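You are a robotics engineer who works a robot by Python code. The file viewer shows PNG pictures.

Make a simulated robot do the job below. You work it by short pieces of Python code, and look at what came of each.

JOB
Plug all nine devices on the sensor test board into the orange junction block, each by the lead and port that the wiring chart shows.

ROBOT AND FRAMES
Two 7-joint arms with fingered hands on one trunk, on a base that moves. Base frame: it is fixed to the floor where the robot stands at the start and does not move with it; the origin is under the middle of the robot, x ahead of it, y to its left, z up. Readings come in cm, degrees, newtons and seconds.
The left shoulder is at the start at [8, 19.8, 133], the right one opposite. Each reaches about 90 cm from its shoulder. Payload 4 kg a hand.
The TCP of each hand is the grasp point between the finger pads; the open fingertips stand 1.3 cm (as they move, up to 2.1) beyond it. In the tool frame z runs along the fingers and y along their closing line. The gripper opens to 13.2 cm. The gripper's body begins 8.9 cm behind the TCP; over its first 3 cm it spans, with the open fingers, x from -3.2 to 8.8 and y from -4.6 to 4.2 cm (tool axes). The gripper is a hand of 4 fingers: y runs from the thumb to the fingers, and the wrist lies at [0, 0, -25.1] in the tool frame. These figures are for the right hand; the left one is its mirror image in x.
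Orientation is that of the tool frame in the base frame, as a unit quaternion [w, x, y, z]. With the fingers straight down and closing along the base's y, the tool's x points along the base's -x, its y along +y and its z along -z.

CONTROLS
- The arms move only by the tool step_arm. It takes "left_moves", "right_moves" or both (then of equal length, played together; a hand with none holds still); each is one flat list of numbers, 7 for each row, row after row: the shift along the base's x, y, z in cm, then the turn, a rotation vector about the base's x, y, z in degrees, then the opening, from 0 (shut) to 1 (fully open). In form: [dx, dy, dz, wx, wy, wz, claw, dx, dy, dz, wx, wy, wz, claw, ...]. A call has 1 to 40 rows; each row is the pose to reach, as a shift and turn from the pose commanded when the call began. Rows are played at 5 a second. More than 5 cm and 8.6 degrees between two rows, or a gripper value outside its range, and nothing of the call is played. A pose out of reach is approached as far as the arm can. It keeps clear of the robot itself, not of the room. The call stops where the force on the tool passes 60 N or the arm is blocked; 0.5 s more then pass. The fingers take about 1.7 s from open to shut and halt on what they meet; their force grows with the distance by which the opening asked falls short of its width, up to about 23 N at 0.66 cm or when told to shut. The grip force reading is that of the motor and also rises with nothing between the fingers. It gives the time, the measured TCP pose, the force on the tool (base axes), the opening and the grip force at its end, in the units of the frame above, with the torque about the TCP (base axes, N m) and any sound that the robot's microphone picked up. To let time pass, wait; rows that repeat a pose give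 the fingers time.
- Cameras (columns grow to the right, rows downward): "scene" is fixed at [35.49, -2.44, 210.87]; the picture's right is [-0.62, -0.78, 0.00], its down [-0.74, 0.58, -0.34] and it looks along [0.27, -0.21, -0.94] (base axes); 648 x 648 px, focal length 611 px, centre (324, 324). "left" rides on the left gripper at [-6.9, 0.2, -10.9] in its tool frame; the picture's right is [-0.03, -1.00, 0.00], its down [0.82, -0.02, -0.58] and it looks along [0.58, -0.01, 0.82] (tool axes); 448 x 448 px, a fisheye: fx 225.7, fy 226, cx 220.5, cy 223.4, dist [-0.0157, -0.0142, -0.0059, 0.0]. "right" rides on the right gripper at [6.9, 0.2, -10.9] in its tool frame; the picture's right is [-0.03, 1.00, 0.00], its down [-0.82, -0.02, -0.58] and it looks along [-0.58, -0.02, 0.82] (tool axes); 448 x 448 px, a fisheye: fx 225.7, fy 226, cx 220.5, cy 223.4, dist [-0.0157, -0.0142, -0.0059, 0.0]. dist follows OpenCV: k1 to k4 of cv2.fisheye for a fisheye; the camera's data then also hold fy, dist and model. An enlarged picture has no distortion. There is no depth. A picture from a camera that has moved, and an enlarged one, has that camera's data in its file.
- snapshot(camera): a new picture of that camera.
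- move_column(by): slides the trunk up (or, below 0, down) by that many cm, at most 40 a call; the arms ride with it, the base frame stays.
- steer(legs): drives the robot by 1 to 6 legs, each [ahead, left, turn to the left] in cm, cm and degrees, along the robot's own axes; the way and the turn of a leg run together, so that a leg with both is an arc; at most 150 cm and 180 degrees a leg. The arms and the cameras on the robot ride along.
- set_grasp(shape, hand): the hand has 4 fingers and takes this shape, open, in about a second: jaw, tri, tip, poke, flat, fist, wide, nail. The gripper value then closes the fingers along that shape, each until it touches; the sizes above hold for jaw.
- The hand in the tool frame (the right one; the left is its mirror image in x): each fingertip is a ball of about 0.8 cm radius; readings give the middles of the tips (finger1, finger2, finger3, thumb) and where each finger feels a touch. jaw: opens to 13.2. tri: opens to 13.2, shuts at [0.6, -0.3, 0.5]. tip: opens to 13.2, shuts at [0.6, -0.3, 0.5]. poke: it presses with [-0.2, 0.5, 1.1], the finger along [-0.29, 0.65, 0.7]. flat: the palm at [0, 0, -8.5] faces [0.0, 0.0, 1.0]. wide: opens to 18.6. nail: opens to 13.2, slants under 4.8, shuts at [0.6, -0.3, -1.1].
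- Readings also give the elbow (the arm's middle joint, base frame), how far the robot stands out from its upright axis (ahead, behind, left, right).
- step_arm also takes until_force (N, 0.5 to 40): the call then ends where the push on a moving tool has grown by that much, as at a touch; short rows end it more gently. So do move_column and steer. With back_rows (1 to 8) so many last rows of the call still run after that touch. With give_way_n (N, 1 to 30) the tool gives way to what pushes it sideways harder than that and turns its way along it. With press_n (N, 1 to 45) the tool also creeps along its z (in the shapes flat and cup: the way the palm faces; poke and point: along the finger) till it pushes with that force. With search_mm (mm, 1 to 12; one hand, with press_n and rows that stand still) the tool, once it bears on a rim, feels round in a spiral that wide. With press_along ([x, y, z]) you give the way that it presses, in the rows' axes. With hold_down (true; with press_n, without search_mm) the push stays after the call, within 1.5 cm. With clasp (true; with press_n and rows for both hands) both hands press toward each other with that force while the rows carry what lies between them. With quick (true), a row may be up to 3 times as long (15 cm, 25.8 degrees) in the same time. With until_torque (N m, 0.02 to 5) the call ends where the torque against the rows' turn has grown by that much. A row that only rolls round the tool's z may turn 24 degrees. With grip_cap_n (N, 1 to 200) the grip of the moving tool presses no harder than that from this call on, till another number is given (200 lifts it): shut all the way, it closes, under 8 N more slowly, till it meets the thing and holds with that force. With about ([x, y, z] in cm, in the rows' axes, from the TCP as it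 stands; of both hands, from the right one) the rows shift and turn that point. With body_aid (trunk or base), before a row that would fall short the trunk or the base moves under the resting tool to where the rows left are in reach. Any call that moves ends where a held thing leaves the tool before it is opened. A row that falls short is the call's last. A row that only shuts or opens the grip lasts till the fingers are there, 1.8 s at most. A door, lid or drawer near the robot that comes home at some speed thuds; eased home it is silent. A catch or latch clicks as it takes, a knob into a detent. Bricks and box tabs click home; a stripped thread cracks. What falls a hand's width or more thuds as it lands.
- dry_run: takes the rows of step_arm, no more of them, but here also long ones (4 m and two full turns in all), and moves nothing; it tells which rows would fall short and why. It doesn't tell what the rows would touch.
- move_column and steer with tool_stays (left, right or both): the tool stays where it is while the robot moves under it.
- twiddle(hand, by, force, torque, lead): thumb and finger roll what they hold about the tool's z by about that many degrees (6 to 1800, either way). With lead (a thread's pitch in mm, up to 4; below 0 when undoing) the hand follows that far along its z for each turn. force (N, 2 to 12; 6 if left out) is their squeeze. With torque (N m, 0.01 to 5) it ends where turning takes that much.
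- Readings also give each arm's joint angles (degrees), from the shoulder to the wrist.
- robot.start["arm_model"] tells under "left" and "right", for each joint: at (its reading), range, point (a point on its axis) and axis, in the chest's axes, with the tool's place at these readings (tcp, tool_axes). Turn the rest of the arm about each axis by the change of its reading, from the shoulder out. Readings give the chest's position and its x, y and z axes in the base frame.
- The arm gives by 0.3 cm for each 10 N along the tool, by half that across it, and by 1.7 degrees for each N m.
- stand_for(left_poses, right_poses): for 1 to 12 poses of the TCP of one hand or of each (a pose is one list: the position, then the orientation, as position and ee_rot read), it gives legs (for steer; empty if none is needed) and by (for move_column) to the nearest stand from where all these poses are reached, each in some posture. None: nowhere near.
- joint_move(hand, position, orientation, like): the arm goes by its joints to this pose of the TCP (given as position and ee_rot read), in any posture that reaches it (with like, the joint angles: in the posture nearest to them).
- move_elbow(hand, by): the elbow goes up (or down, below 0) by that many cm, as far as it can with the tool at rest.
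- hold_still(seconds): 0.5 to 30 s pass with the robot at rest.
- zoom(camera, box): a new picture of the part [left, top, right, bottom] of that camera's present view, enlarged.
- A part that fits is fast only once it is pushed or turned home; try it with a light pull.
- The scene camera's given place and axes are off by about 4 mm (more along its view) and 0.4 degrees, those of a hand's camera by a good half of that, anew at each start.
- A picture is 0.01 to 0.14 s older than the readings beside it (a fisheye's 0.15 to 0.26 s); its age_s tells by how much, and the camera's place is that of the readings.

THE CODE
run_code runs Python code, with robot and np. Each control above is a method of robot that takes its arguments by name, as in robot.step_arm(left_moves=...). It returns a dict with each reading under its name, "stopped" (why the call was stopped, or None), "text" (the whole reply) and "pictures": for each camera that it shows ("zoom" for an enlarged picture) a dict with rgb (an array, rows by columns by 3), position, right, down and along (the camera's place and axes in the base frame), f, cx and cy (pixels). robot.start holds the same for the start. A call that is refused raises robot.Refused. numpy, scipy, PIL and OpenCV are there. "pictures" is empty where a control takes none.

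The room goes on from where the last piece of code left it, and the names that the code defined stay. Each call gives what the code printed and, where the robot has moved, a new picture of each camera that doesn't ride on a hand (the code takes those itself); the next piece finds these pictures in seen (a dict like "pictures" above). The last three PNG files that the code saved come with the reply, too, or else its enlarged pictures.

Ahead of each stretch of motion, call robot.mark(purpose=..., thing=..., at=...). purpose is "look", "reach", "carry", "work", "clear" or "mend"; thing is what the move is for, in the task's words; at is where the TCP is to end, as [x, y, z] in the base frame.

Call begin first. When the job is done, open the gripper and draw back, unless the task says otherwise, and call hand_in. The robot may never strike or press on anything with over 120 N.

Request:
begin()

```text
The code runs in /workdir/runs/start0.
t: 0.0
left_position: [64.9, 43.91, 98.65]
left_ee_rot: [0.0, 0.0, 1.0, -0.001]
left_ft_force: [0.3, 0.3, 0.0]
left_wrist_torque: [0.01, 0.01, 0.0]
left_finger_gap: 13.17
left_grasp_force: 0.2
left_shape: jaw
left_fingertips: [[-1.76, 7.34, 0.52], [1.8, 7.37, 0.52], [1.82, -7.46, 0.53], [-1.78, -7.32, 0.49]]
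left_joint angles: [23.0, 54.6, 22.3, 21.6, 138.0, 122.0, -155.1]
left_elbow: [36.4, 31.77, 122.89]
right_position: [35.62, -39.16, 98.68]
right_ee_rot: [0.0, 0.0, 1.0, 0.001]
right_ft_force: [0.3, 0.0, 0.5]
right_wrist_torque: [-0.02, -0.02, 0.02]
right_finger_gap: 13.18
right_grasp_force: 0.0
right_shape: jaw
right_fingertips: [[1.79, 7.35, 0.52], [-1.8, 7.41, 0.4], [-1.77, -7.39, 0.51], [1.82, -7.39, 0.44]]
right_joint angles: [35.4, -40.1, 93.4, 64.3, 107.9, 161.8, -17.5]
right_elbow: [11.79, -22.55, 112.84]
trunk travel left (down, up): [-73.9, 10.1]
robot x, y, heading: [0.13, 0.12, -0.1]
stands out: [74.4, 27.5, 52.2, 47.4]
chest position: [0.43, -0.01, 132.92]
chest axes: [[1.0, 0.0, -0.0025], [0.0, 1.0, -0.0004], [0.0025, 0.0004, 1.0]]
at 0 s; pictures: scene
```

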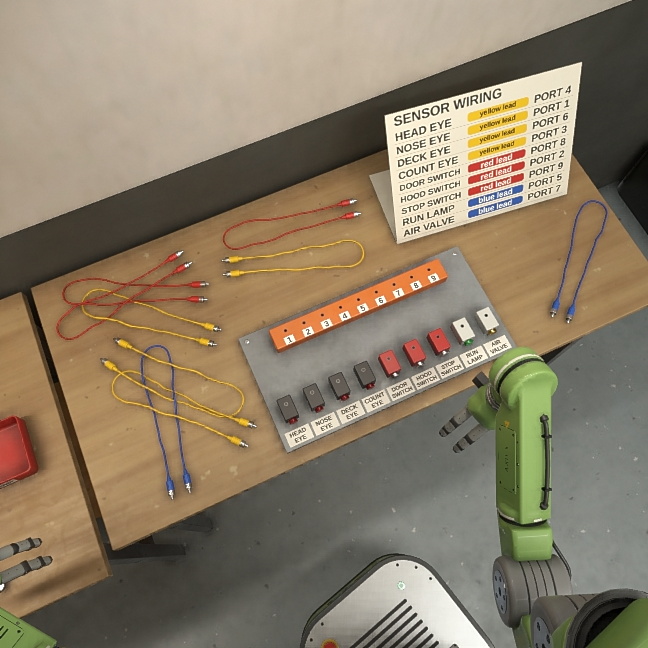

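```python
print(robot.start.keys())
for k,v in robot.start.items():
    if k not in('pictures','text'): print(k,v)
p=robot.start['pictures']['scene']
print({k:v for k,v in p.items() if k!='rgb'})
from PIL import Image
Z={}
for n,b in dict(chart=[370,50,590,270],board=[230,230,530,460],left=[40,230,280,510]).items():
    r=robot.zoom(camera='scene',box=b); Z[n]=r['pictures']['zoom']
    print(n,Z[n]['rgb'].shape,{k:v for k,v in Z[n].items() if k!='rgb'})
```

```text
dict_keys(['stopped', 'text', 't', 'left_position', 'left_ee_rot', 'left_ft_force', 'left_wrist_torque', 'left_finger_gap', 'left_grasp_force', 'left_shape', 'left_fingertips', 'left_joint angles', 'left_elbow', 'right_position', 'right_ee_rot', 'right_ft_force', 'right_wrist_torque', 'right_finger_gap', 'right_grasp_force', 'right_shape', 'right_fingertips', 'right_joint angles', 'right_elbow', 'trunk travel left (down, up)', 'robot x, y, heading', 'stands out', 'chest position', 'chest axes', 'pictures', 'arm_model'])
stopped None
t 0.0
left_position [64.9, 43.91, 98.65]
left_ee_rot [0.0, 0.0, 1.0, -0.001]
left_ft_force [0.3, 0.3, 0.0]
left_wrist_torque [0.01, 0.01, 0.0]
left_finger_gap 13.17
left_grasp_force 0.2
left_shape jaw
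left_fingertips [[-1.76, 7.34, 0.52], [1.8, 7.37, 0.52], [1.82, -7.46, 0.53], [-1.78, -7.32, 0.49]]
left_joint angles [23.0, 54.6, 22.3, 21.6, 138.0, 122.0, -155.1]
left_elbow [36.4, 31.77, 122.89]
right_position [35.62, -39.16, 98.68]
right_ee_rot [0.0, 0.0, 1.0, 0.001]
right_ft_force [0.3, 0.0, 0.5]
right_wrist_torque [-0.02, -0.02, 0.02]
right_finger_gap 13.18
right_grasp_force 0.0
right_shape jaw
right_fingertips [[1.79, 7.35, 0.52], [-1.8, 7.41, 0.4], [-1.77, -7.39, 0.51], [1.82, -7.39, 0.44]]
right_joint angles [35.4, -40.1, 93.4, 64.3, 107.9, 161.8, -17.5]
right_elbow [11.79, -22.55, 112.84]
trunk travel left (down, up) [-73.9, 10.1]
robot x, y, heading [0.13, 0.12, -0.1]
stands out [74.4, 27.5, 52.2, 47.4]
chest position [0.43, -0.01, 132.92]
chest axes [[1.0, 0.0, -0.0025], [0.0, 1.0, -0.0004], [0.0025, 0.0004, 1.0]]
arm_model {'left': {'at': [23.04, 54.57, 22.33, 21.6, 138.0, 121.95, -155.08], 'range': [[-107.0, 107.0], [-66.0, 124.0], [-26.0, 95.0], [2.0, 147.0], [-164.0, 164.0], [-164.0, 164.0], [-172.0, 172.0]], 'point': [[7.65, 19.69, 10.05], [7.67, 19.7, 0.04], [20.29, 25.06, -9.66], [36.09, 31.78, -9.91], [45.47, 35.77, -12.01], [64.35, 43.8, -8.89], [64.38, 43.8, -15.89]], 'axis': [[-0.0025, -0.0004, 1.0], [0.3914, -0.9202, 0.0006], [0.3914, -0.9202, 0.0006], [0.3914, -0.9202, 0.0006], [-0.9097, -0.3871, -0.1503], [-0.7872, 0.3648, 0.4972], [-0.0039, -0.0003, 1.0]], 'slides': [False, False, False, False, False, False, False], 'tcp': [64.45, 43.81, -34.02], 'tool_axes': [[-1.0, 0.0001, -0.0039], [0.0001, 1.0, 0.0003], [0.0039, 0.0003, -1.0]]}, 'right': {'at': [35.39, -40.09, 93.44, 64.27, 107.88, 161.76, -17.52], 'range': [[-107.0, 107.0], [-66.0, 124.0], [-26.0, 95.0], [2.0, 147.0], [-164.0, 164.0], [-164.0, 164.0], [-172.0, 172.0]], 'point': [[7.65, -19.81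, 10.03], [7.67, -19.81, 0.02], [-1.11, -13.54, -12.84], [11.64, -22.59, -19.95], [20.05, -28.56, -18.6], [35.02, -39.21, -8.94], [35.05, -39.21, -15.94]], 'axis': [[0.0025, 0.0004, -1.0], [-0.5791, -0.8152, -0.0018], [-0.5791, -0.8152, -0.0018], [-0.5791, -0.8152, -0.0018], [0.7212, -0.5133, 0.4652], [0.828, -0.261, -0.4963], [0.0048, 0.0005, -1.0]], 'slides': [False, False, False, False, False, False, False], 'tcp': [35.14, -39.2, -34.08], 'tool_axes': [[-1.0, 0.0007, -0.0048], [0.0007, 1.0, 0.0005], [0.0048, 0.0005, -1.0]]}}
{'position': array([ 35.49,  -2.44, 210.87]), 'right': array([-0.6221, -0.7829,  0.    ]), 'down': array([-0.7353,  0.5843, -0.3434]), 'along': array([ 0.2688, -0.2136, -0.9392]), 'f': 611.0, 'cx': 324.0, 'cy': 324.0, 'age_s': 0.038}
chart (648, 648, 3) {'position': array([ 35.49,  -2.44, 210.87]), 'right': array([-0.6221, -0.7829,  0.    ]), 'down': array([-0.7353,  0.5843, -0.3434]), 'along': array([ 0.2688, -0.2136, -0.9392]), 'f': 1799.6, 'cx': -135.5, 'cy': 807.1, 'age_s': 0.038}
board (648, 648, 3) {'position': array([ 35.49,  -2.44, 210.87]), 'right': array([-0.6221, -0.7829,  0.    ]), 'down': array([-0.7353,  0.5843, -0.3434]), 'along': array([ 0.2688, -0.2136, -0.9392]), 'f': 1319.7, 'cx': 203.0, 'cy': 278.6, 'age_s': 0.038}
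left (648, 648, 3) {'position': array([ 35.49,  -2.44, 210.87]), 'right': array([-0.6221, -0.7829,  0.    ]), 'down': array([-0.7353,  0.5843, -0.3434]), 'along': array([ 0.2688, -0.2136, -0.9392]), 'f': 1413.9, 'cx': 703.5, 'cy': 217.5, 'age_s': 0.038}
at 0 s; pictures: 002_zoom.png, 003_zoom.png, 004_zoom.png
```

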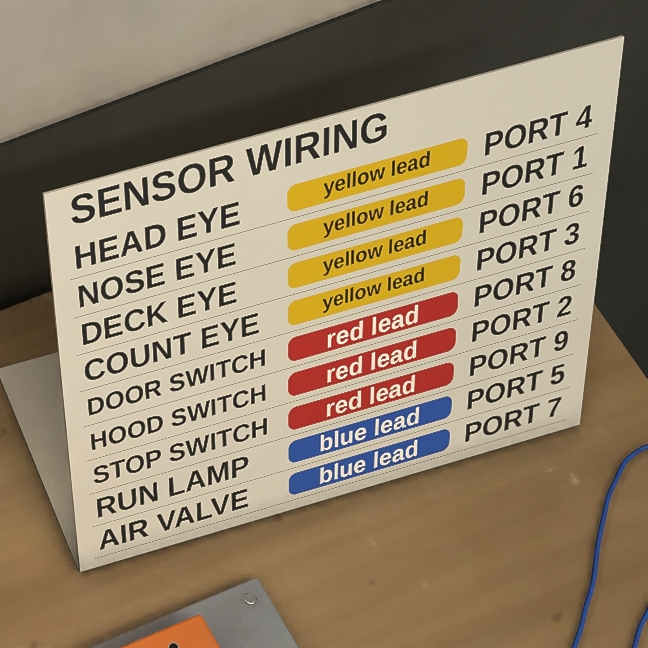

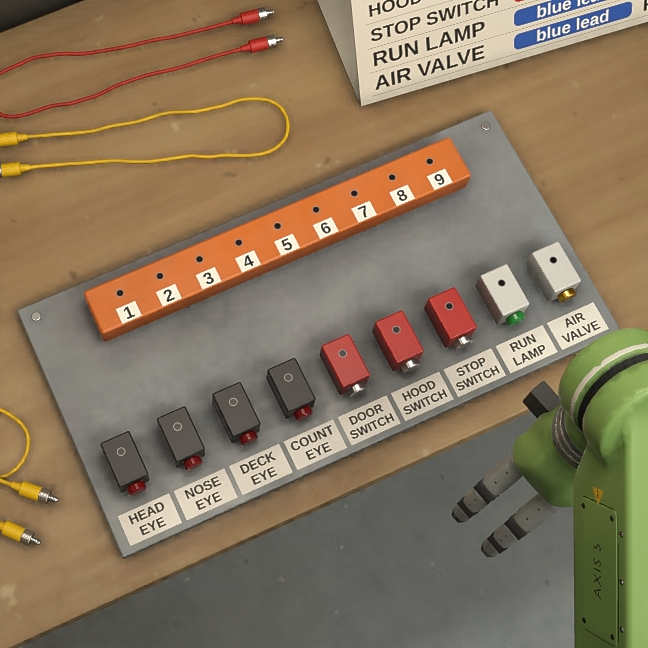

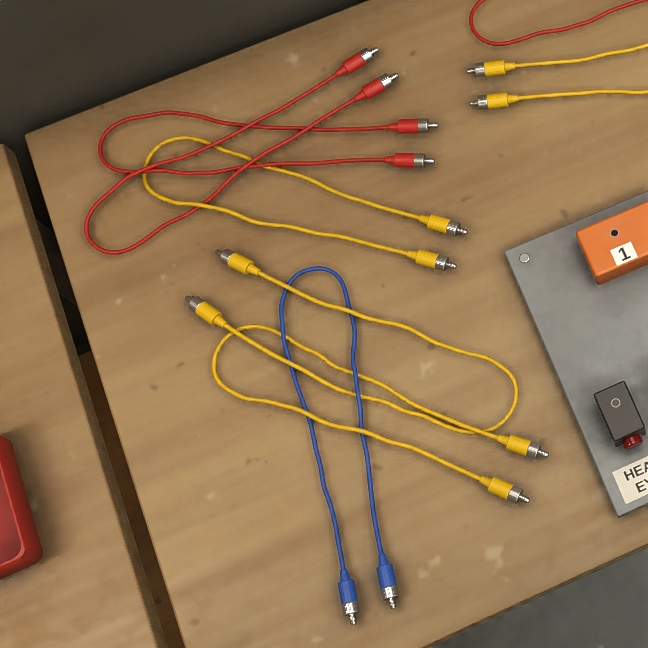

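```python
def zoom(b,cam='scene'):
    return robot.zoom(camera=cam,box=list(b))['pictures']['zoom']
a=zoom([190,380,270,460]); b=zoom([260,290,368,398]); c=zoom([260,360,368,468])
```

```text
at 0 s; pictures: 005_zoom.png, 006_zoom.png, 007_zoom.png
```

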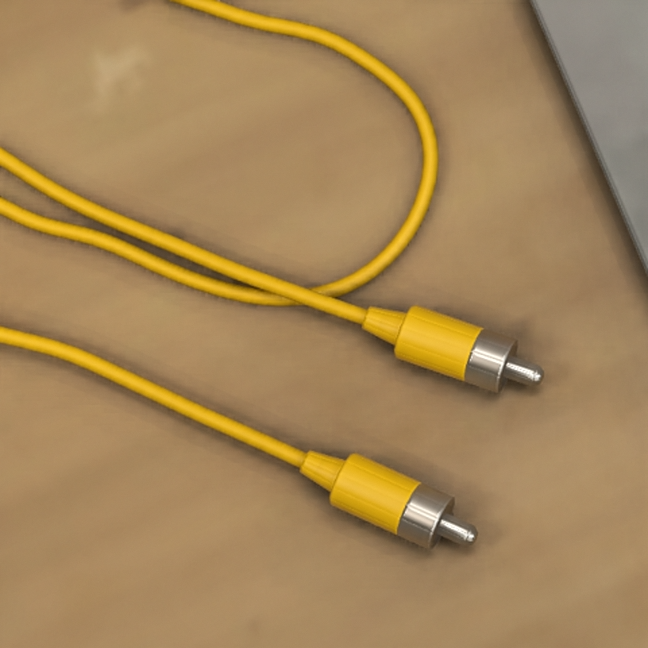

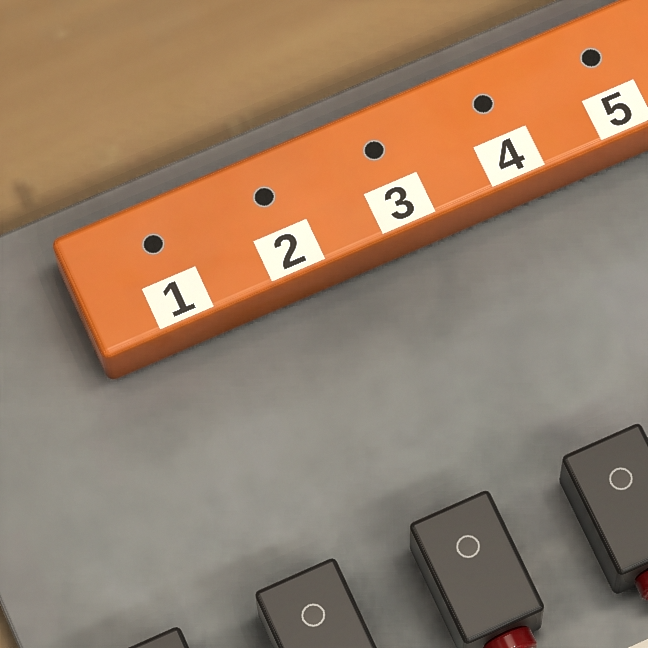

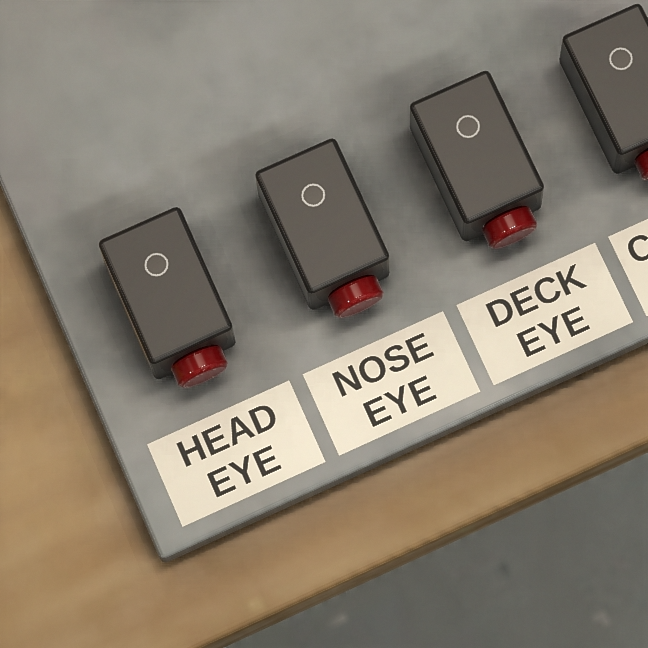

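```python
a=zoom([50,245,158,353]); b=zoom([100,330,220,450]); c=zoom([510,190,648,328])
```

```text
at 0 s; pictures: 008_zoom.png, 009_zoom.png, 010_zoom.png
```

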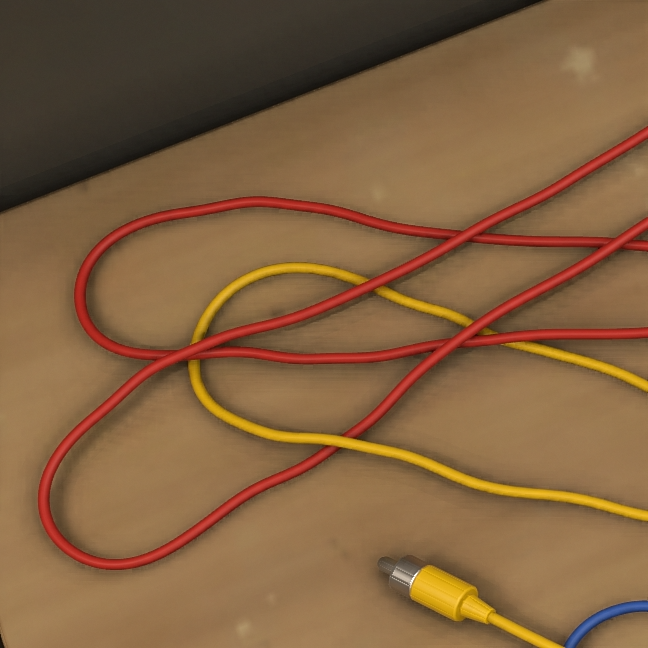

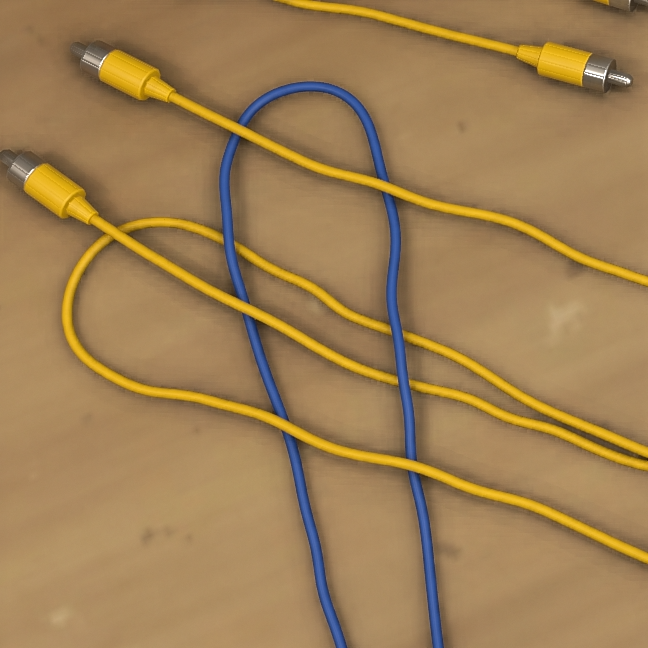

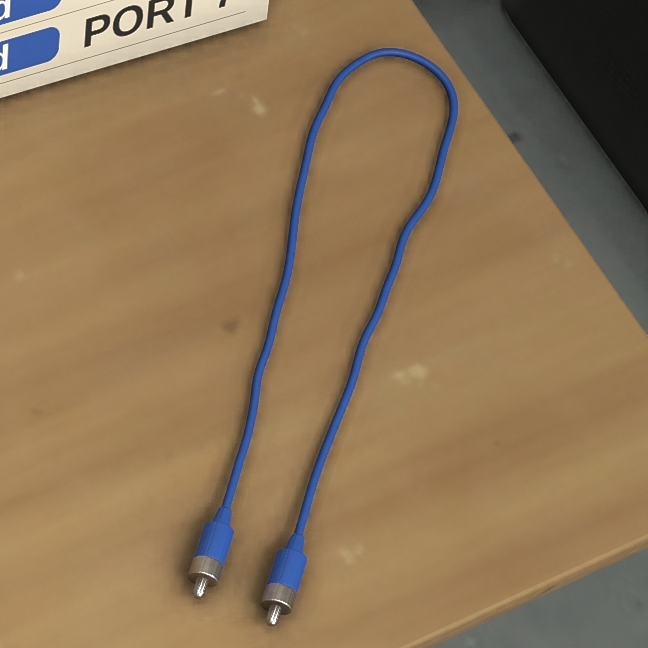

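```python
S0={}
for c in ('left','right','scene'):
    S0[c]=robot.snapshot(camera=c)['pictures'][c]
    print(c,{k:v for k,v in S0[c].items() if k!='rgb'})
for c in ('left','right'):
    Image.fromarray(S0[c]['rgb']).resize((896,896),Image.LANCZOS).save(f'{c}.png')
```

```text
left {'position': array([ 71.9 ,  44.17, 109.45]), 'right': array([ 2.390e-02, -9.997e-01,  1.000e-04]), 'down': array([-0.8154, -0.0194,  0.5787]), 'along': array([-0.5786, -0.0139, -0.8155]), 'f': 225.7, 'cx': 220.5, 'cy': 223.4, 'fy': 226.0, 'dist': array([-0.0157, -0.0142, -0.0059,  0.    ]), 'model': 'fisheye', 'age_s': 0.17}
right {'position': array([ 28.75, -38.85, 109.54]), 'right': array([ 0.0258,  0.9997, -0.0015]), 'down': array([ 0.8152, -0.0202,  0.5788]), 'along': array([ 0.5786, -0.0162, -0.8155]), 'f': 225.7, 'cx': 220.5, 'cy': 223.4, 'fy': 226.0, 'dist': array([-0.0157, -0.0142, -0.0059,  0.    ]), 'model': 'fisheye', 'age_s': 0.162}
scene {'position': array([ 35.49,  -2.44, 210.87]), 'right': array([-0.6221, -0.7829,  0.    ]), 'down': array([-0.7353,  0.5843, -0.3434]), 'along': array([ 0.2688, -0.2136, -0.9392]), 'f': 611.0, 'cx': 324.0, 'cy': 324.0, 'age_s': 0.038}
at 0 s; pictures: left.png, right.png
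```

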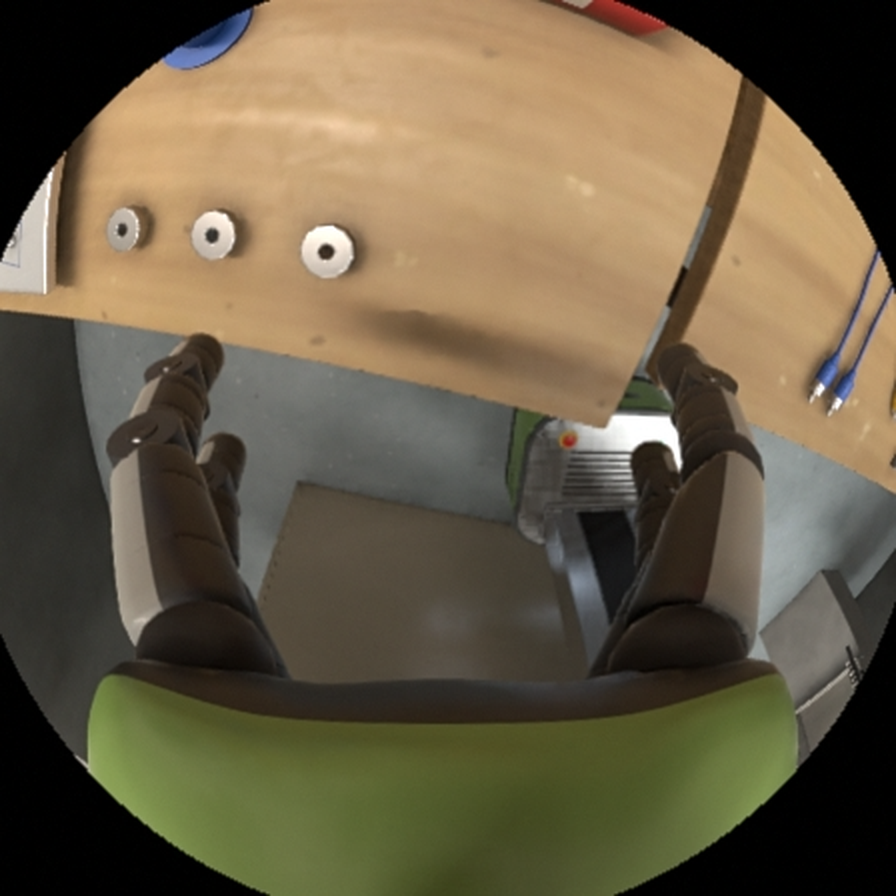

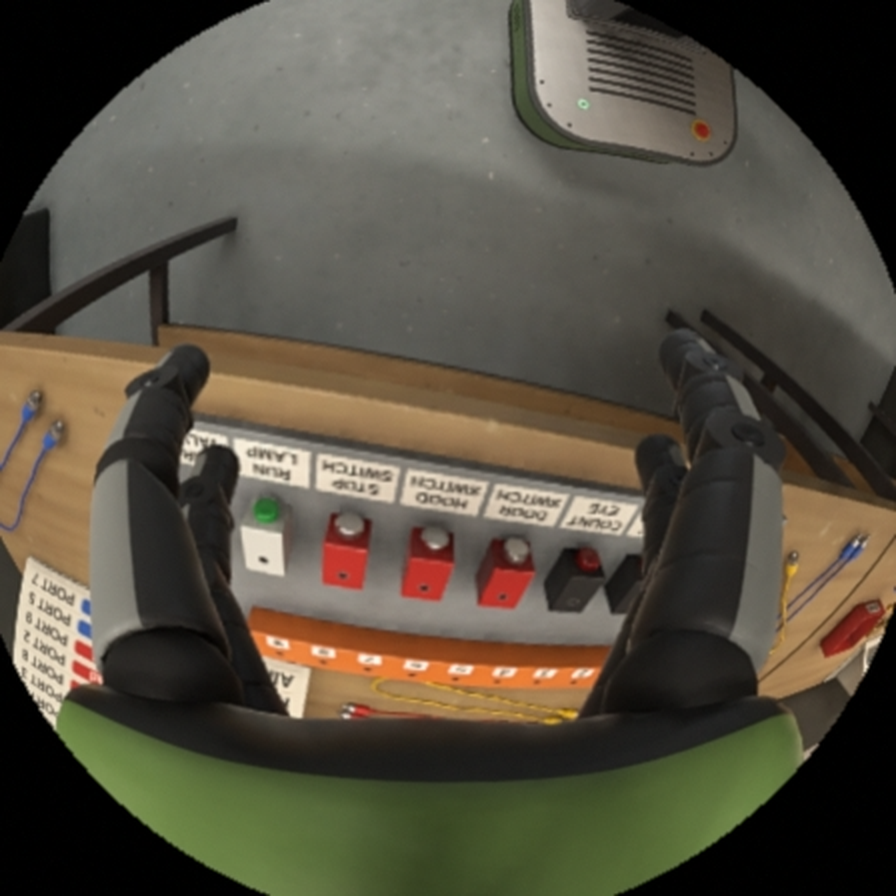

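```python
import cv2
def ray(p,u,v):
    if p.get('model')=='fisheye':
        K=np.array([[p['f'],0,p['cx']],[0,p['fy'],p['cy']],[0,0,1]])
        q=cv2.fisheye.undistortPoints(np.array([[[u,v]]],float),K,np.array(p['dist'],float))[0,0]
        d=p['along']+q[0]*p['right']+q[1]*p['down']
    else:
        d=p['along']+(u-p['cx'])/p['f']*p['right']+(v-p['cy'])/p.get('fy',p['f'])*p['down']
    return np.array(p['position'],float),d/np.linalg.norm(d)
def onz(p,u,v,z):
    o,d=ray(p,u,v); return o+d*(z-o[2])/d[2]
def tri(rs):
    A=np.zeros((3,3));b=np.zeros(3)
    for o,d in rs:
        M=np.eye(3)-np.outer(d,d);A+=M;b+=M@o
    x=np.linalg.solve(A,b)
    return x,[float(np.linalg.norm(np.cross(x-o,d))) for o,d in rs]
def proj(p,X):
    X=np.array(X,float)-p['position']
    c=np.array([X@p['right'],X@p['down'],X@p['along']])
    if p.get('model')=='fisheye':
        r=np.hypot(c[0],c[1]);th=np.arctan2(r,c[2]);k=p['dist']
        td=th*(1+k[0]*th**2+k[1]*th**4+k[2]*th**6+k[3]*th**8)
        return np.array([p['cx']+p['f']*td*c[0]/r,p['cy']+p['fy']*td*c[1]/r])
    return np.array([p['cx']+p['f']*c[0]/c[2],p['cy']+p.get('fy',p['f'])*c[1]/c[2]])
R1=zoom([110,210,250,350],'right'); R2=zoom([190,220,330,360],'right'); L1=zoom([380,150,448,218],'left')
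for q in (R1,R2,L1): print(q['rgb'].shape,{k:v for k,v in q.items() if k!='rgb'})
```

```text
(448, 448, 3) {'position': array([ 28.75, -38.85, 109.54]), 'right': array([ 0.0258,  0.9997, -0.0015]), 'down': array([ 0.8152, -0.0202,  0.5788]), 'along': array([ 0.5786, -0.0162, -0.8155]), 'f': 579.2, 'cx': 360.0, 'cy': 37.5, 'age_s': 0.162}
(448, 448, 3) {'position': array([ 28.75, -38.85, 109.54]), 'right': array([ 0.0258,  0.9997, -0.0015]), 'down': array([ 0.8152, -0.0202,  0.5788]), 'along': array([ 0.5786, -0.0162, -0.8155]), 'f': 559.6, 'cx': 91.7, 'cy': 8.9, 'age_s': 0.162}
(448, 448, 3) {'position': array([ 71.9 ,  44.17, 109.45]), 'right': array([ 2.390e-02, -9.997e-01,  1.000e-04]), 'down': array([-0.8154, -0.0194,  0.5787]), 'along': array([-0.5786, -0.0139, -0.8155]), 'f': 410.7, 'cx': -357.4, 'cy': 359.6, 'age_s': 0.17}
at 0 s; pictures: 014_zoom.png, 015_zoom.png, 016_zoom.png
```

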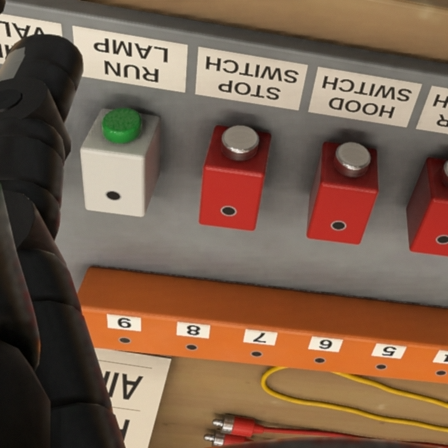

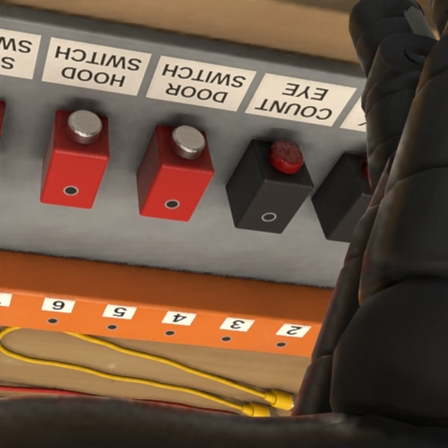

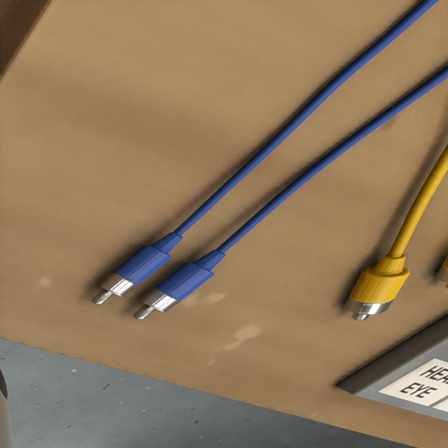

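```python
B=Z['board']
dev_px=[(121,452),(177.5,427),(233,402),(288.5,377.5),(343,353.5),(396.5,329.5),(449,306),(501.5,283),(553,260)]
port_px=[(120,293),(160,276),(199.5,259),(238.5,242.5),(277.5,226),(316,209.5),(354,193.5),(392,177),(429.5,161.5)]
for n,i,P,uv in [('run',7,R1,(113,195.5)),('stop',6,R1,(228.5,211)),('hood',5,R1,(338.5,225.5)),('hood',5,R2,(70.5,190.5)),('door',4,R2,(172,204)),('count',3,R2,(268.5,217))]:
    print(n,tri([ray(B,*dev_px[i]),ray(P,*uv)]))
for i,P,uv in [(8,R1,(124,340.5)),(7,R1,(191,347.5)),(6,R1,(256,354)),(5,R1,(319,360.5)),(4,R2,(112,327)),(3,R2,(170,333)),(2,R2,(226,339)),(1,R2,(280,344.5))]:
    print(i+1,tri([ray(B,*port_px[i]),ray(P,*uv)]))
Lz=Z['left']
print(tri([ray(Lz,353,624),ray(L1,95,303)]),tri([ray(Lz,392,609),ray(L1,137,318)]))
print('corner',tri([ray(B,124,557),ray(L1,336,385)]))
```

```text
run (array([ 51.59505213, -51.98814884,  90.56848448]), [0.1746953946199394, 0.17469539461993])
stop (array([ 52.97244424, -46.41035987,  90.57043068]), [0.1808804913031954, 0.18088049130321796])
hood (array([ 54.28638523, -40.85083476,  90.60510073]), [0.20274539289116278, 0.20274539289116])
hood (array([ 54.29061654, -40.86497304,  90.5942203 ]), [0.19241328642595187, 0.19241328642594402])
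door (array([ 55.62034737, -35.30447075,  90.60747484]), [0.19407782191314216, 0.19407782191312903])
count (array([ 57.00905379, -29.76163146,  90.57495424]), [0.18945000407525267, 0.18945000407526244])
9 (array([ 65.59225423, -55.13388885,  90.61663662]), [0.20125080639995793, 0.2012508063999527])
8 (array([ 66.63443045, -51.04915169,  90.60135744]), [0.22065572643117048, 0.2206557264311683])
7 (array([ 67.61510032, -46.92713773,  90.58652373]), [0.20686763983484385, 0.2068676398348597])
6 (array([ 68.6263365 , -42.85138494,  90.57497   ]), [0.2183280338449517, 0.21832803384498203])
5 (array([ 69.61348665, -38.73305046,  90.57157753]), [0.23530968576785483, 0.23530968576785663])
4 (array([ 70.62735053, -34.62973494,  90.55889937]), [0.24138202524083285, 0.24138202524082183])
3 (array([ 71.63000841, -30.56332502,  90.55955639]), [0.24550931841440293, 0.24550931841442816])
2 (array([ 72.64161139, -26.50180497,  90.51729085]), [0.21979706020159692, 0.21979706020156764])
(array([60.71405299, 15.43465042, 86.40666073]), [0.16656488796810517, 0.16656488796809898]) (array([59.70842588, 12.12561067, 86.45870023]), [0.12041051836397766, 0.12041051836397522])
corner (array([54.05905191, -7.77504967, 85.7078037 ]), [0.11087289601773116, 0.11087289601773632])
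at 0 s; pictures: none, as the robot has not moved
```

```python
def mosaic(z,x0,x1,y0,y1,res=0.04,tile=108):
    # orthographic map: image up = +x, image left = +y
    H=int(round((x1-x0)/res));W=int(round((y1-y0)/res))
    xs=x1-(np.arange(H)+.5)*res; ys=y1-(np.arange(W)+.5)*res
    X,Y=np.meshgrid(xs,ys,indexing='ij'); P=np.stack([X,Y,np.full_like(X,z)],-1)
    sc=S0['scene']; D=P-sc['position']; w=D@sc['along']
    U=324+611*(D@sc['right'])/w; V=324+611*(D@sc['down'])/w
    out=np.zeros((H,W,3),np.uint8); st=tile-8
    for u0 in range(int(max(0,U.min()-4)),int(min(644,U.max())),st):
        for v0 in range(int(max(0,V.min()-4)),int(min(644,V.max())),st):
            a=min(u0,648-tile);b=min(v0,648-tile)
            m=(U>=a+3)&(U<a+tile-3)&(V>=b+3)&(V<b+tile-3)
            if not m.any(): continue
            q=zoom([a,b,a+tile,b+tile])
            uu=(q['cx']+q['f']*(D@q['right'])/w).astype(np.float32); vv=(q['cy']+q['f']*(D@q['down'])/w).astype(np.float32)
            out[m]=cv2.remap(q['rgb'],uu,vv,cv2.INTER_LINEAR)[m]
    return dict(img=out,x1=x1,y1=y1,res=res,z=z)
def grid(M,step=5,scale=1.0):
    im=cv2.resize(M['img'],None,fx=scale,fy=scale,interpolation=cv2.INTER_AREA); r=M['res']/scale
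    H,W=im.shape[:2]
    for x in np.arange(np.ceil((M['x1']-H*r)/step)*step,M['x1'],step):
        v=int((M['x1']-x)/r); ov=im.copy(); cv2.line(ov,(0,v),(W,v),(255,255,255),1); im=cv2.addWeighted(ov,.3,im,.7,0); cv2.putText(im,f'{x:g}',(2,v-2),0,.45,(0,255,255),1)
    for y in np.arange(np.ceil((M['y1']-W*r)/step)*step,M['y1'],step):
        u=int((M['y1']-y)/r); ov=im.copy(); cv2.line(ov,(u,0),(u,H),(255,255,255),1); im=cv2.addWeighted(ov,.3,im,.7,0); cv2.putText(im,f'{y:g}',(u+2,12),0,.45,(0,255,255),1)
    return im
M0=mosaic(86.4,30,125,-90,35)
Image.fromarray(grid(M0,5,0.5)).save('map.png')
```

```text
at 0 s; pictures: map.png
```

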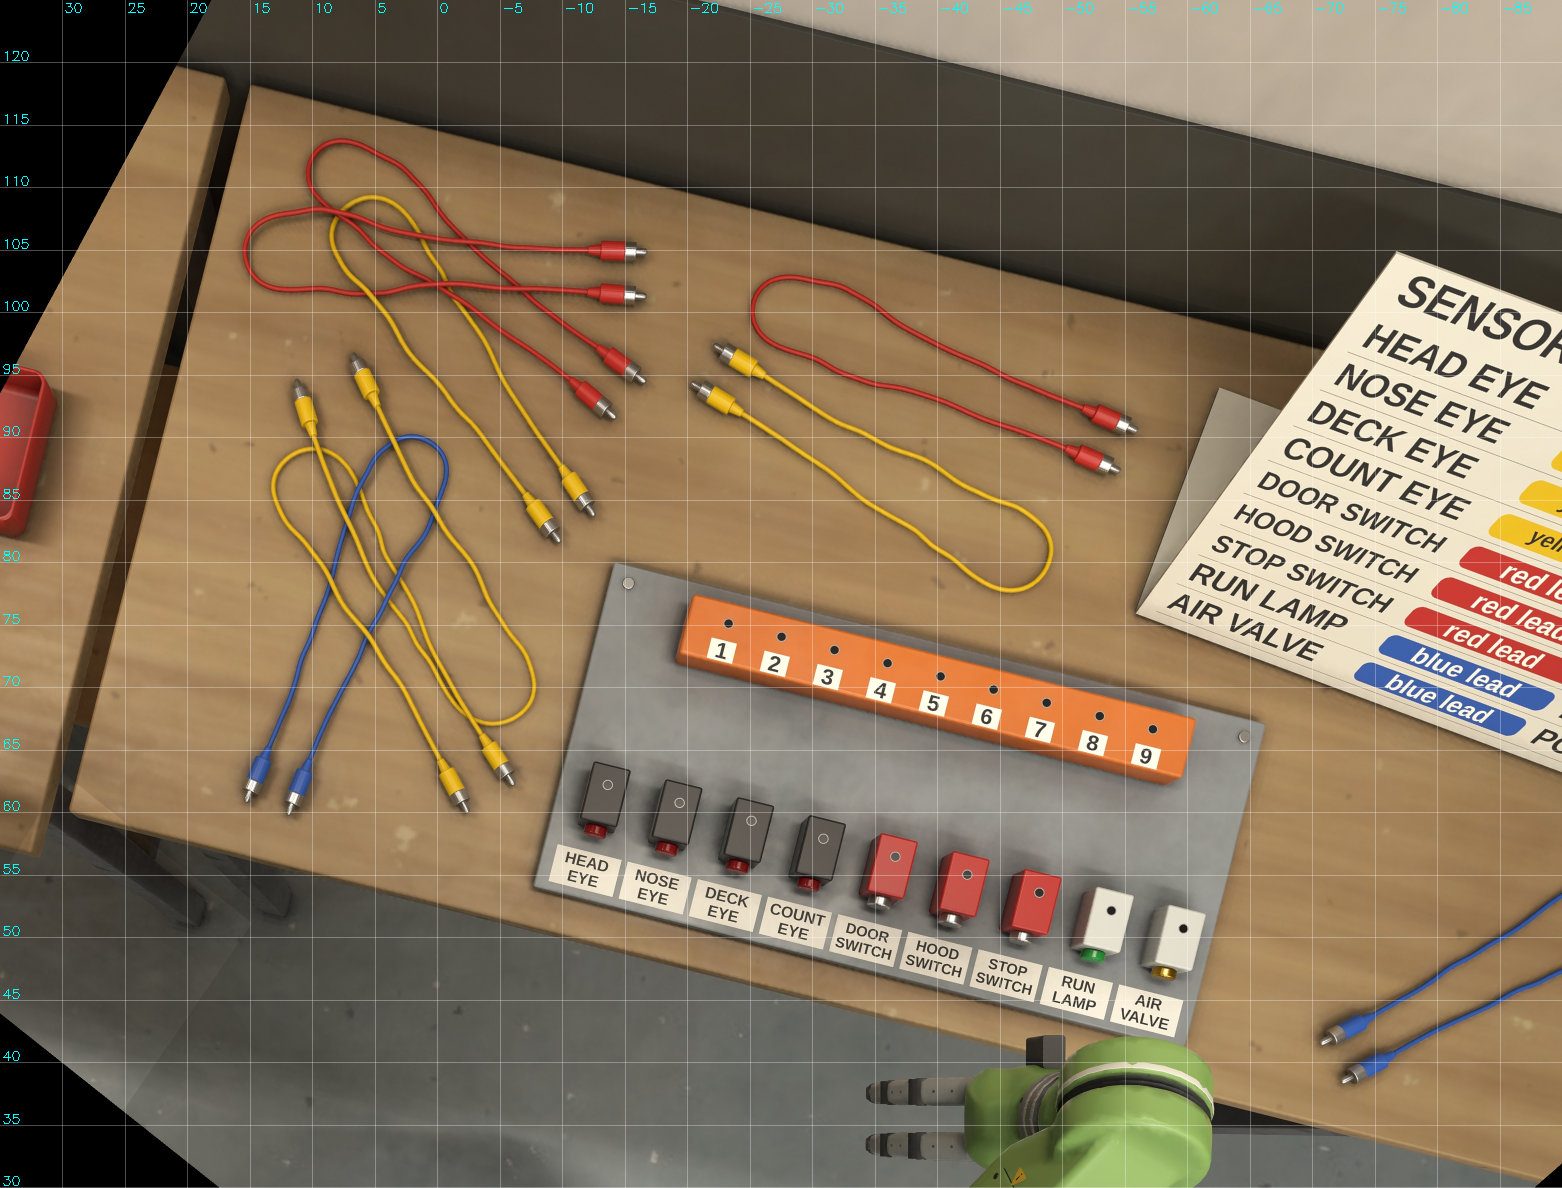

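```python
Ma=mosaic(86.4,58,68,-9,1,res=0.01)
Image.fromarray(grid(Ma,1)).save('a.png')
Mb=mosaic(86.0,62,98,-10,18,res=0.025)
Image.fromarray(grid(Mb,5)).save('b.png')
Mc=mosaic(86.0,88,116,-18,18,res=0.025)
Image.fromarray(grid(Mc,5)).save('c.png')
```

```text
at 0 s; pictures: a.png, b.png, c.png
```

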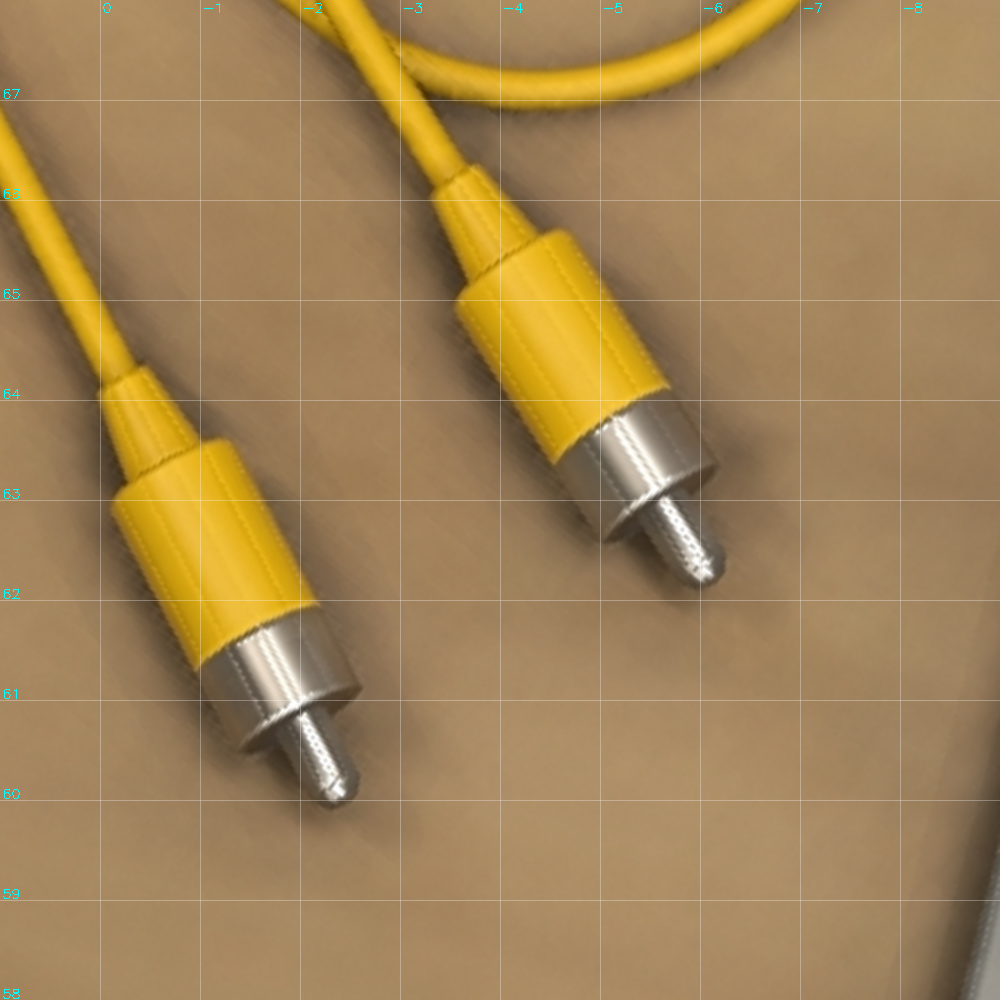

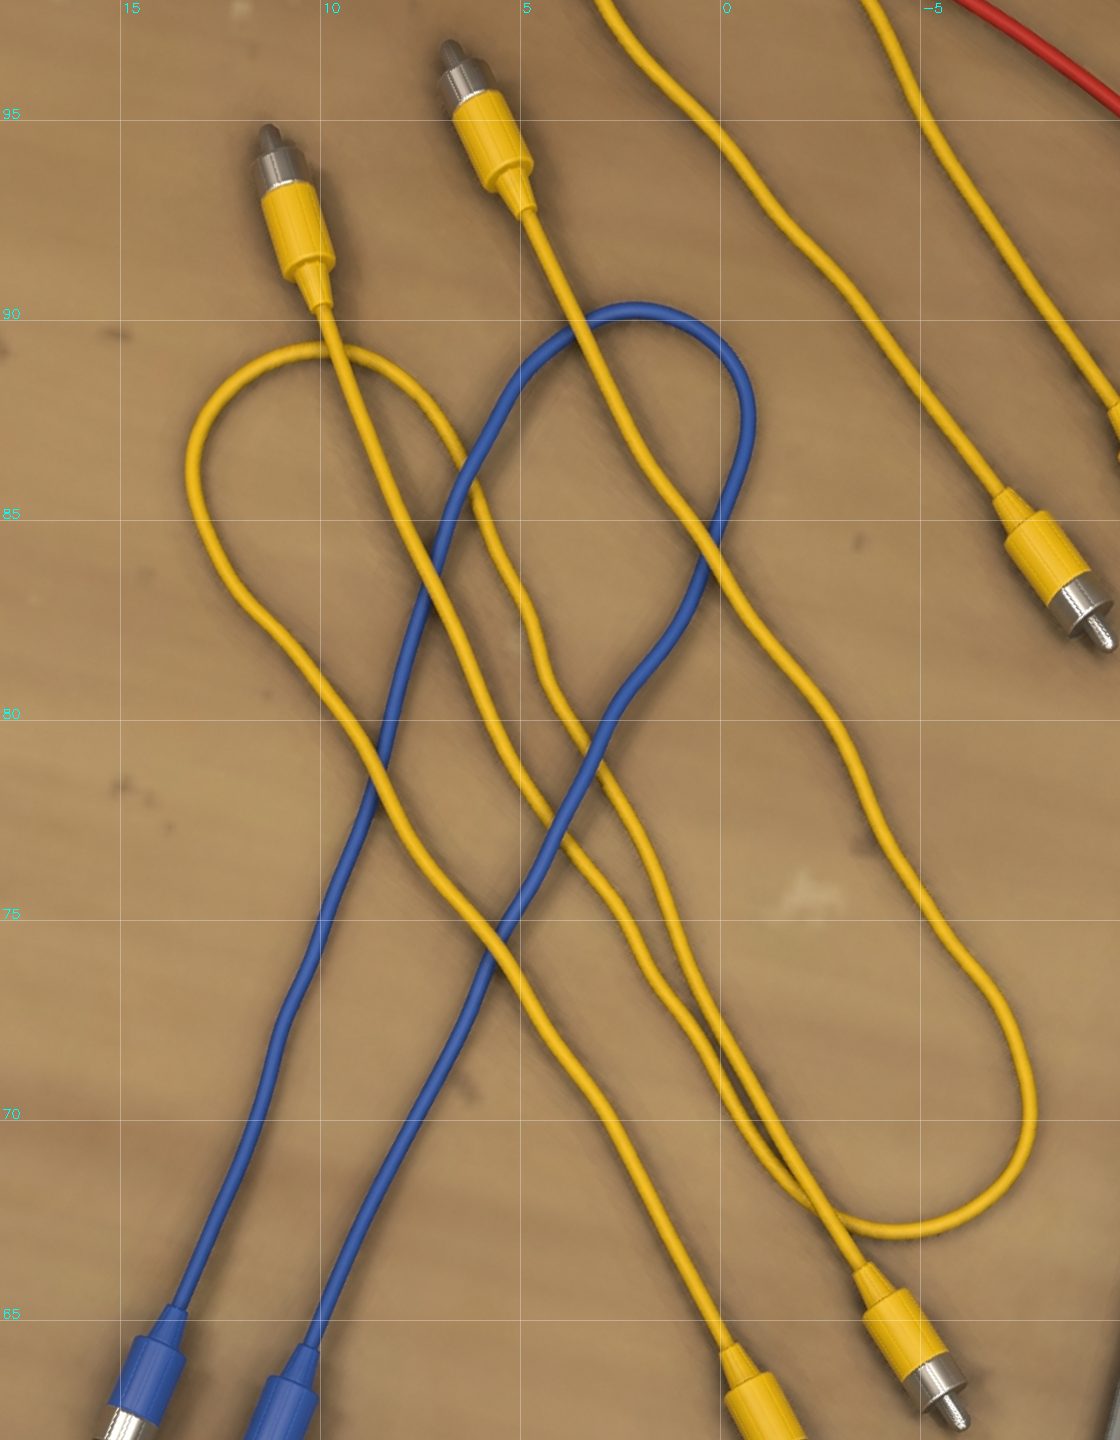

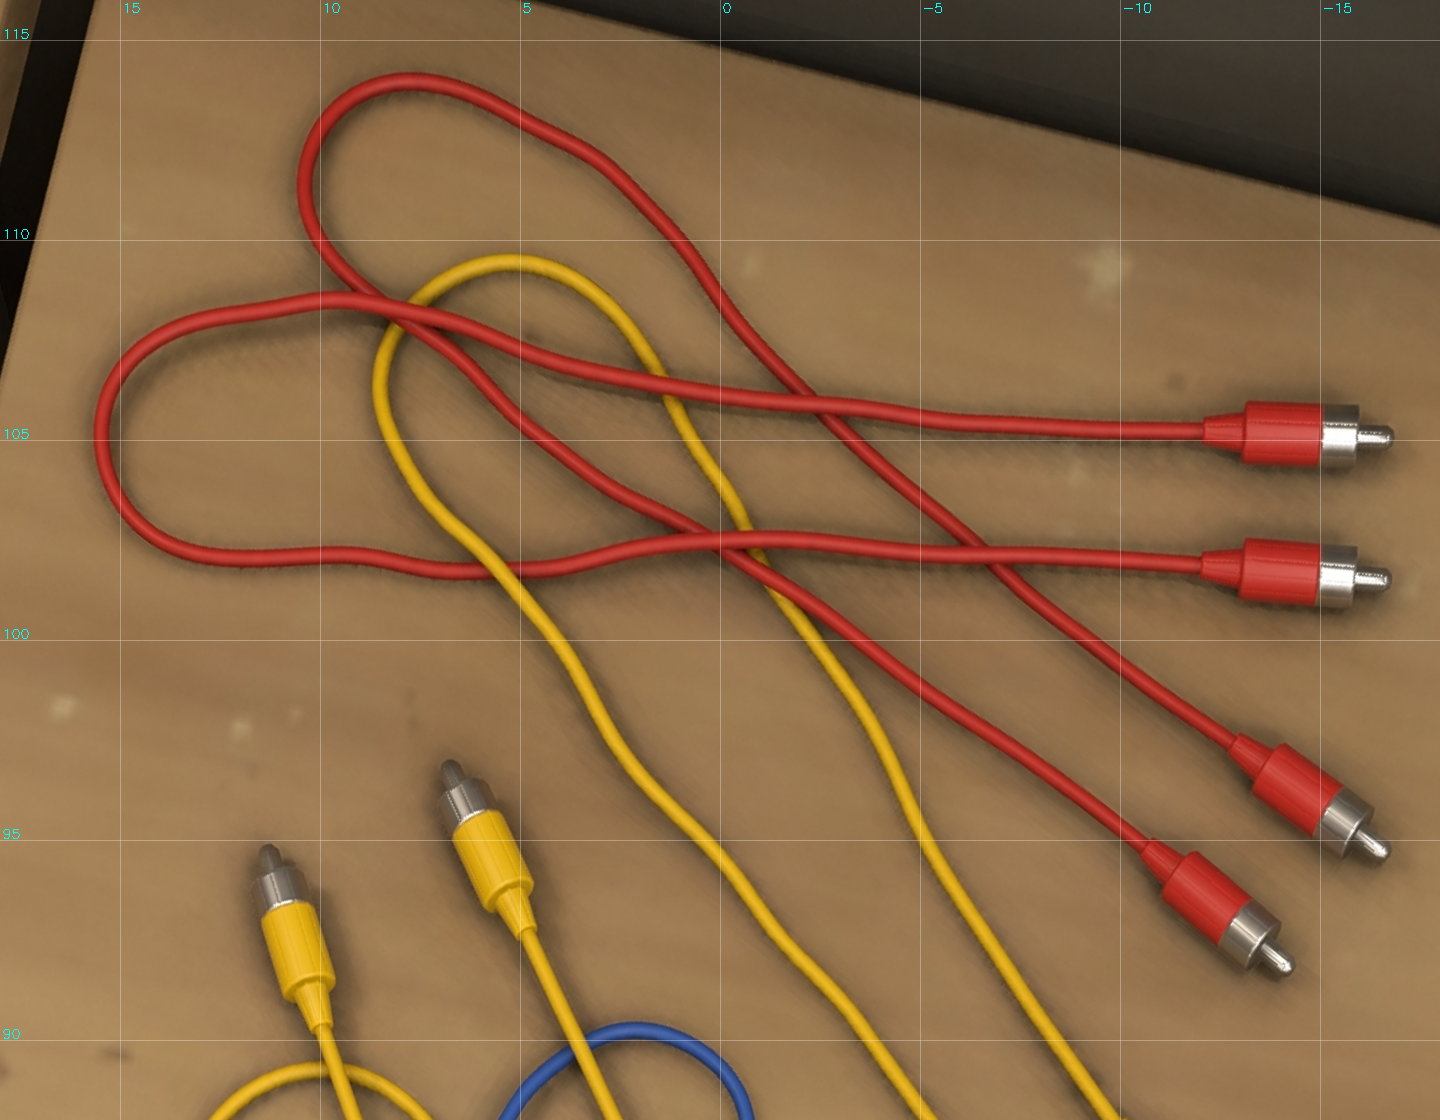

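```python
from scipy.spatial.transform import Rotation as Rot, Slerp
AM=robot.start['arm_model']
def nrm(v): v=np.array(v,float); return v/np.linalg.norm(v)
def rotm(a,t):
    K=np.array([[0,-a[2],a[1]],[a[2],0,-a[0]],[-a[1],a[0],0]]); return np.eye(3)+np.sin(t)*K+(1-np.cos(t))*K@K
MD={h:dict(at=np.array(AM[h]['at']),rg=np.array(AM[h]['range']),pt=np.array(AM[h]['point']),ax=np.array([nrm(a) for a in AM[h]['axis']]),tcp=np.array(AM[h]['tcp']),R=Rot.from_matrix(np.array(AM[h]['tool_axes']).T).as_matrix()) for h in AM}
def fk(h,q):
    m=MD[h];R=np.eye(3);t=np.zeros(3);P=[];A=[]
    for i in range(7):
        P.append(R@m['pt'][i]+t);A.append(R@m['ax'][i])
        Ri=rotm(m['ax'][i],np.radians(q[i]-m['at'][i]))
        t=t+R@(m['pt'][i]-Ri@m['pt'][i]);R=R@Ri
    return R@m['tcp']+t,R@m['R'],np.array(P),np.array(A)
def ik(h,p,R,q0,it=60,k0=0.15):
    m=MD[h];q=np.array(q0,float);mid=m['rg'].mean(1);hw=(m['rg'][:,1]-m['rg'][:,0])/2
    for i in range(it):
        x,Rx,P,A=fk(h,q)
        e=np.r_[p-x,20*Rot.from_matrix(R@Rx.T).as_rotvec()]
        J=np.r_[np.cross(A,x-P).T,20*A.T]
        s=(q-mid)/hw; W=np.diag(1/(1+30*s**8))
        Jp=W@J.T@np.linalg.inv(J@W@J.T+0.5*np.eye(6))
        g=-k0*s**5*(1 if i<it-6 else 0)
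        dq=Jp@e+(np.eye(7)-Jp@J)@g
        n=np.abs(dq).max()
        if n>0.3: dq*=0.3/n
        q=np.clip(q+np.degrees(dq),m['rg'][:,0]+1,m['rg'][:,1]-1)
        if n<1e-4: break
    x,Rx,P,A=fk(h,q)
    return q,np.linalg.norm(np.r_[p-x,20*Rot.from_matrix(R@Rx.T).as_rotvec()])
def margin(h,q): m=MD[h]; return np.minimum(q-m['rg'][:,0],m['rg'][:,1]-q)
def az(a): a=np.radians(a); return np.array([np.cos(a),np.sin(a),0])
UP=np.array([0,0,1.])
def toolR(h,z,c):
    z=nrm(z);x=nrm(c-(c@z)*z)*(1 if h=='right' else -1); return np.c_[x,np.cross(z,x),z]
def pickR(h,a,th=55):
    t=np.radians(th); return toolR(h,np.sin(t)*az(a)-np.cos(t)*UP,UP+az(a))
def insR(h,phi,th=55):
    t=np.radians(90-th); return toolR(h,np.sin(t)*az(phi)-np.cos(t)*UP,-UP-az(phi))
print(tri([ray(S0['scene'],402,586),ray(S0['right'],292,52)]),tri([ray(S0['scene'],330,645),ray(S0['right'],351,65)]))
for uv in [(400,555),(440,572),(350,580),(305,630),(490,640)]: print(onz(S0['scene'],*uv,30))
for h in MD:
    print(h,np.linalg.norm(np.diff(MD[h]['pt'],axis=0),axis=1))
import time
rng=np.random.default_rng(0)
def best(h,p,R,n=6):
    out={}
    for s in (1,-1):
        for i in range(n):
            m=MD[h];q0=np.array([0,10,30,60,rng.uniform(-150,150),s*110,rng.uniform(-150,150)])
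            q,e=ik(h,p,R,q0,40)
            if e<0.3:
                k=int(np.sign(q[5]));mg=margin(h,q).min()
                if k not in out or mg>out[k][0]: out[k]=(mg,q)
    return out
t0=time.time()
for a in range(-180,180,30):
    for nm,R,z in (('pick',pickR('right',a),86.4),('ins',insR('right',a),92.4)):
        o=best('right',np.array([45,-15,z-133]),R,3)
        print(nm,a,{k:np.round(v[1]).astype(int).tolist() for k,v in o.items()})
print(time.time()-t0)
```

```text
(array([ 14.06691003, -13.16137021,  25.92518025]), [0.011706495107802663, 0.011706495107801855]) (array([14.65539176, 11.57665763, 26.92335721]), [0.5265855835084947, 0.526585583508498])
[ 20.84235574 -17.68011719  30.        ]
[ 10.71184546 -23.41376484  30.        ]
[24.50964106 -2.79099234 30.        ]
[22.45083635 14.38641422 30.        ]
[ -9.93827825 -22.54032454  30.        ]
left [10.01002497 16.7953565  17.1715142  10.40742523 20.75258297  7.00006429]
right [10.01001998 16.78633075 17.17606183 10.40151431 20.75666158  7.00006429]
pick -180 {}
ins -180 {}
pick -150 {}
ins -150 {}
pick -120 {1: [-25, 31, 34, 5, 82, 156, -13], -1: [-25, 31, 34, 5, 36, -156, -60]}
ins -120 {-1: [-21, 0, 81, 7, 42, -154, 111]}
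pick -90 {1: [-34, -1, 61, 16, 81, 140, -22], -1: [-34, -1, 61, 16, 8, -140, -95]}
ins -90 {1: [-27, -19, 83, 32, 90, 144, 142], -1: [-27, -19, 86, 29, 22, -142, 75]}
pick -60 {1: [-40, -7, 17, 87, 78, 128, -46], -1: [-40, -31, 73, 39, -16, -114, -130]}
ins -60 {-1: [-30, -35, 77, 62, 9, -126, 37]}
pick -30 {1: [-38, -30, 25, 100, 102, 90, -44], -1: [-38, -56, 75, 62, -33, -80, -163]}
ins -30 {1: [-26, -26, 36, 108, 112, 117, 98], -1: [-26, -32, 45, 102, 9, -114, -4]}
pick 0 {-1: [-16, -35, 10, 118, -7, -48, 127]}
ins 0 {1: [-12, -22, 15, 128, 140, 105, 67], -1: [-12, -34, 35, 116, 24, -99, -49]}
pick 30 {1: [16, -34, 17, 111, -155, 69, -166], -1: [16, -30, 11, 114, 62, -70, 53]}
ins 30 {1: [5, -11, 1, 133, 161, 115, 23], -1: [6, -31, 35, 113, 53, -107, -87]}
pick 60 {1: [26, -47, 84, 41, -153, 96, 144], -1: [26, -27, 38, 83, 89, -108, 40]}
ins 60 {1: [14, 3, -6, 126, 161, 140, -22], -1: [14, -36, 63, 82, 75, -120, -115]}
pick 90 {-1: [23, -6, 37, 61, 108, -141, 42]}
ins 90 {1: [14, -18, 58, 69, 155, 151, -63]}
pick 120 {1: [15, 14, 46, 15, 154, 154, 74], -1: [15, 15, 49, 10, 101, -150, 19]}
ins 120 {1: [10, -9, 83, 18, 147, 150, -95], -1: [10, -9, 83, 18, 91, -150, -151]}
pick 150 {-1: [6, 69, -18, 9, 78, -144, -11]}
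ins 150 {1: [3, 9, 75, 3, 125, 162, -132]}
5.634063243865967
at 0 s; pictures: none, as the robot has not moved
```

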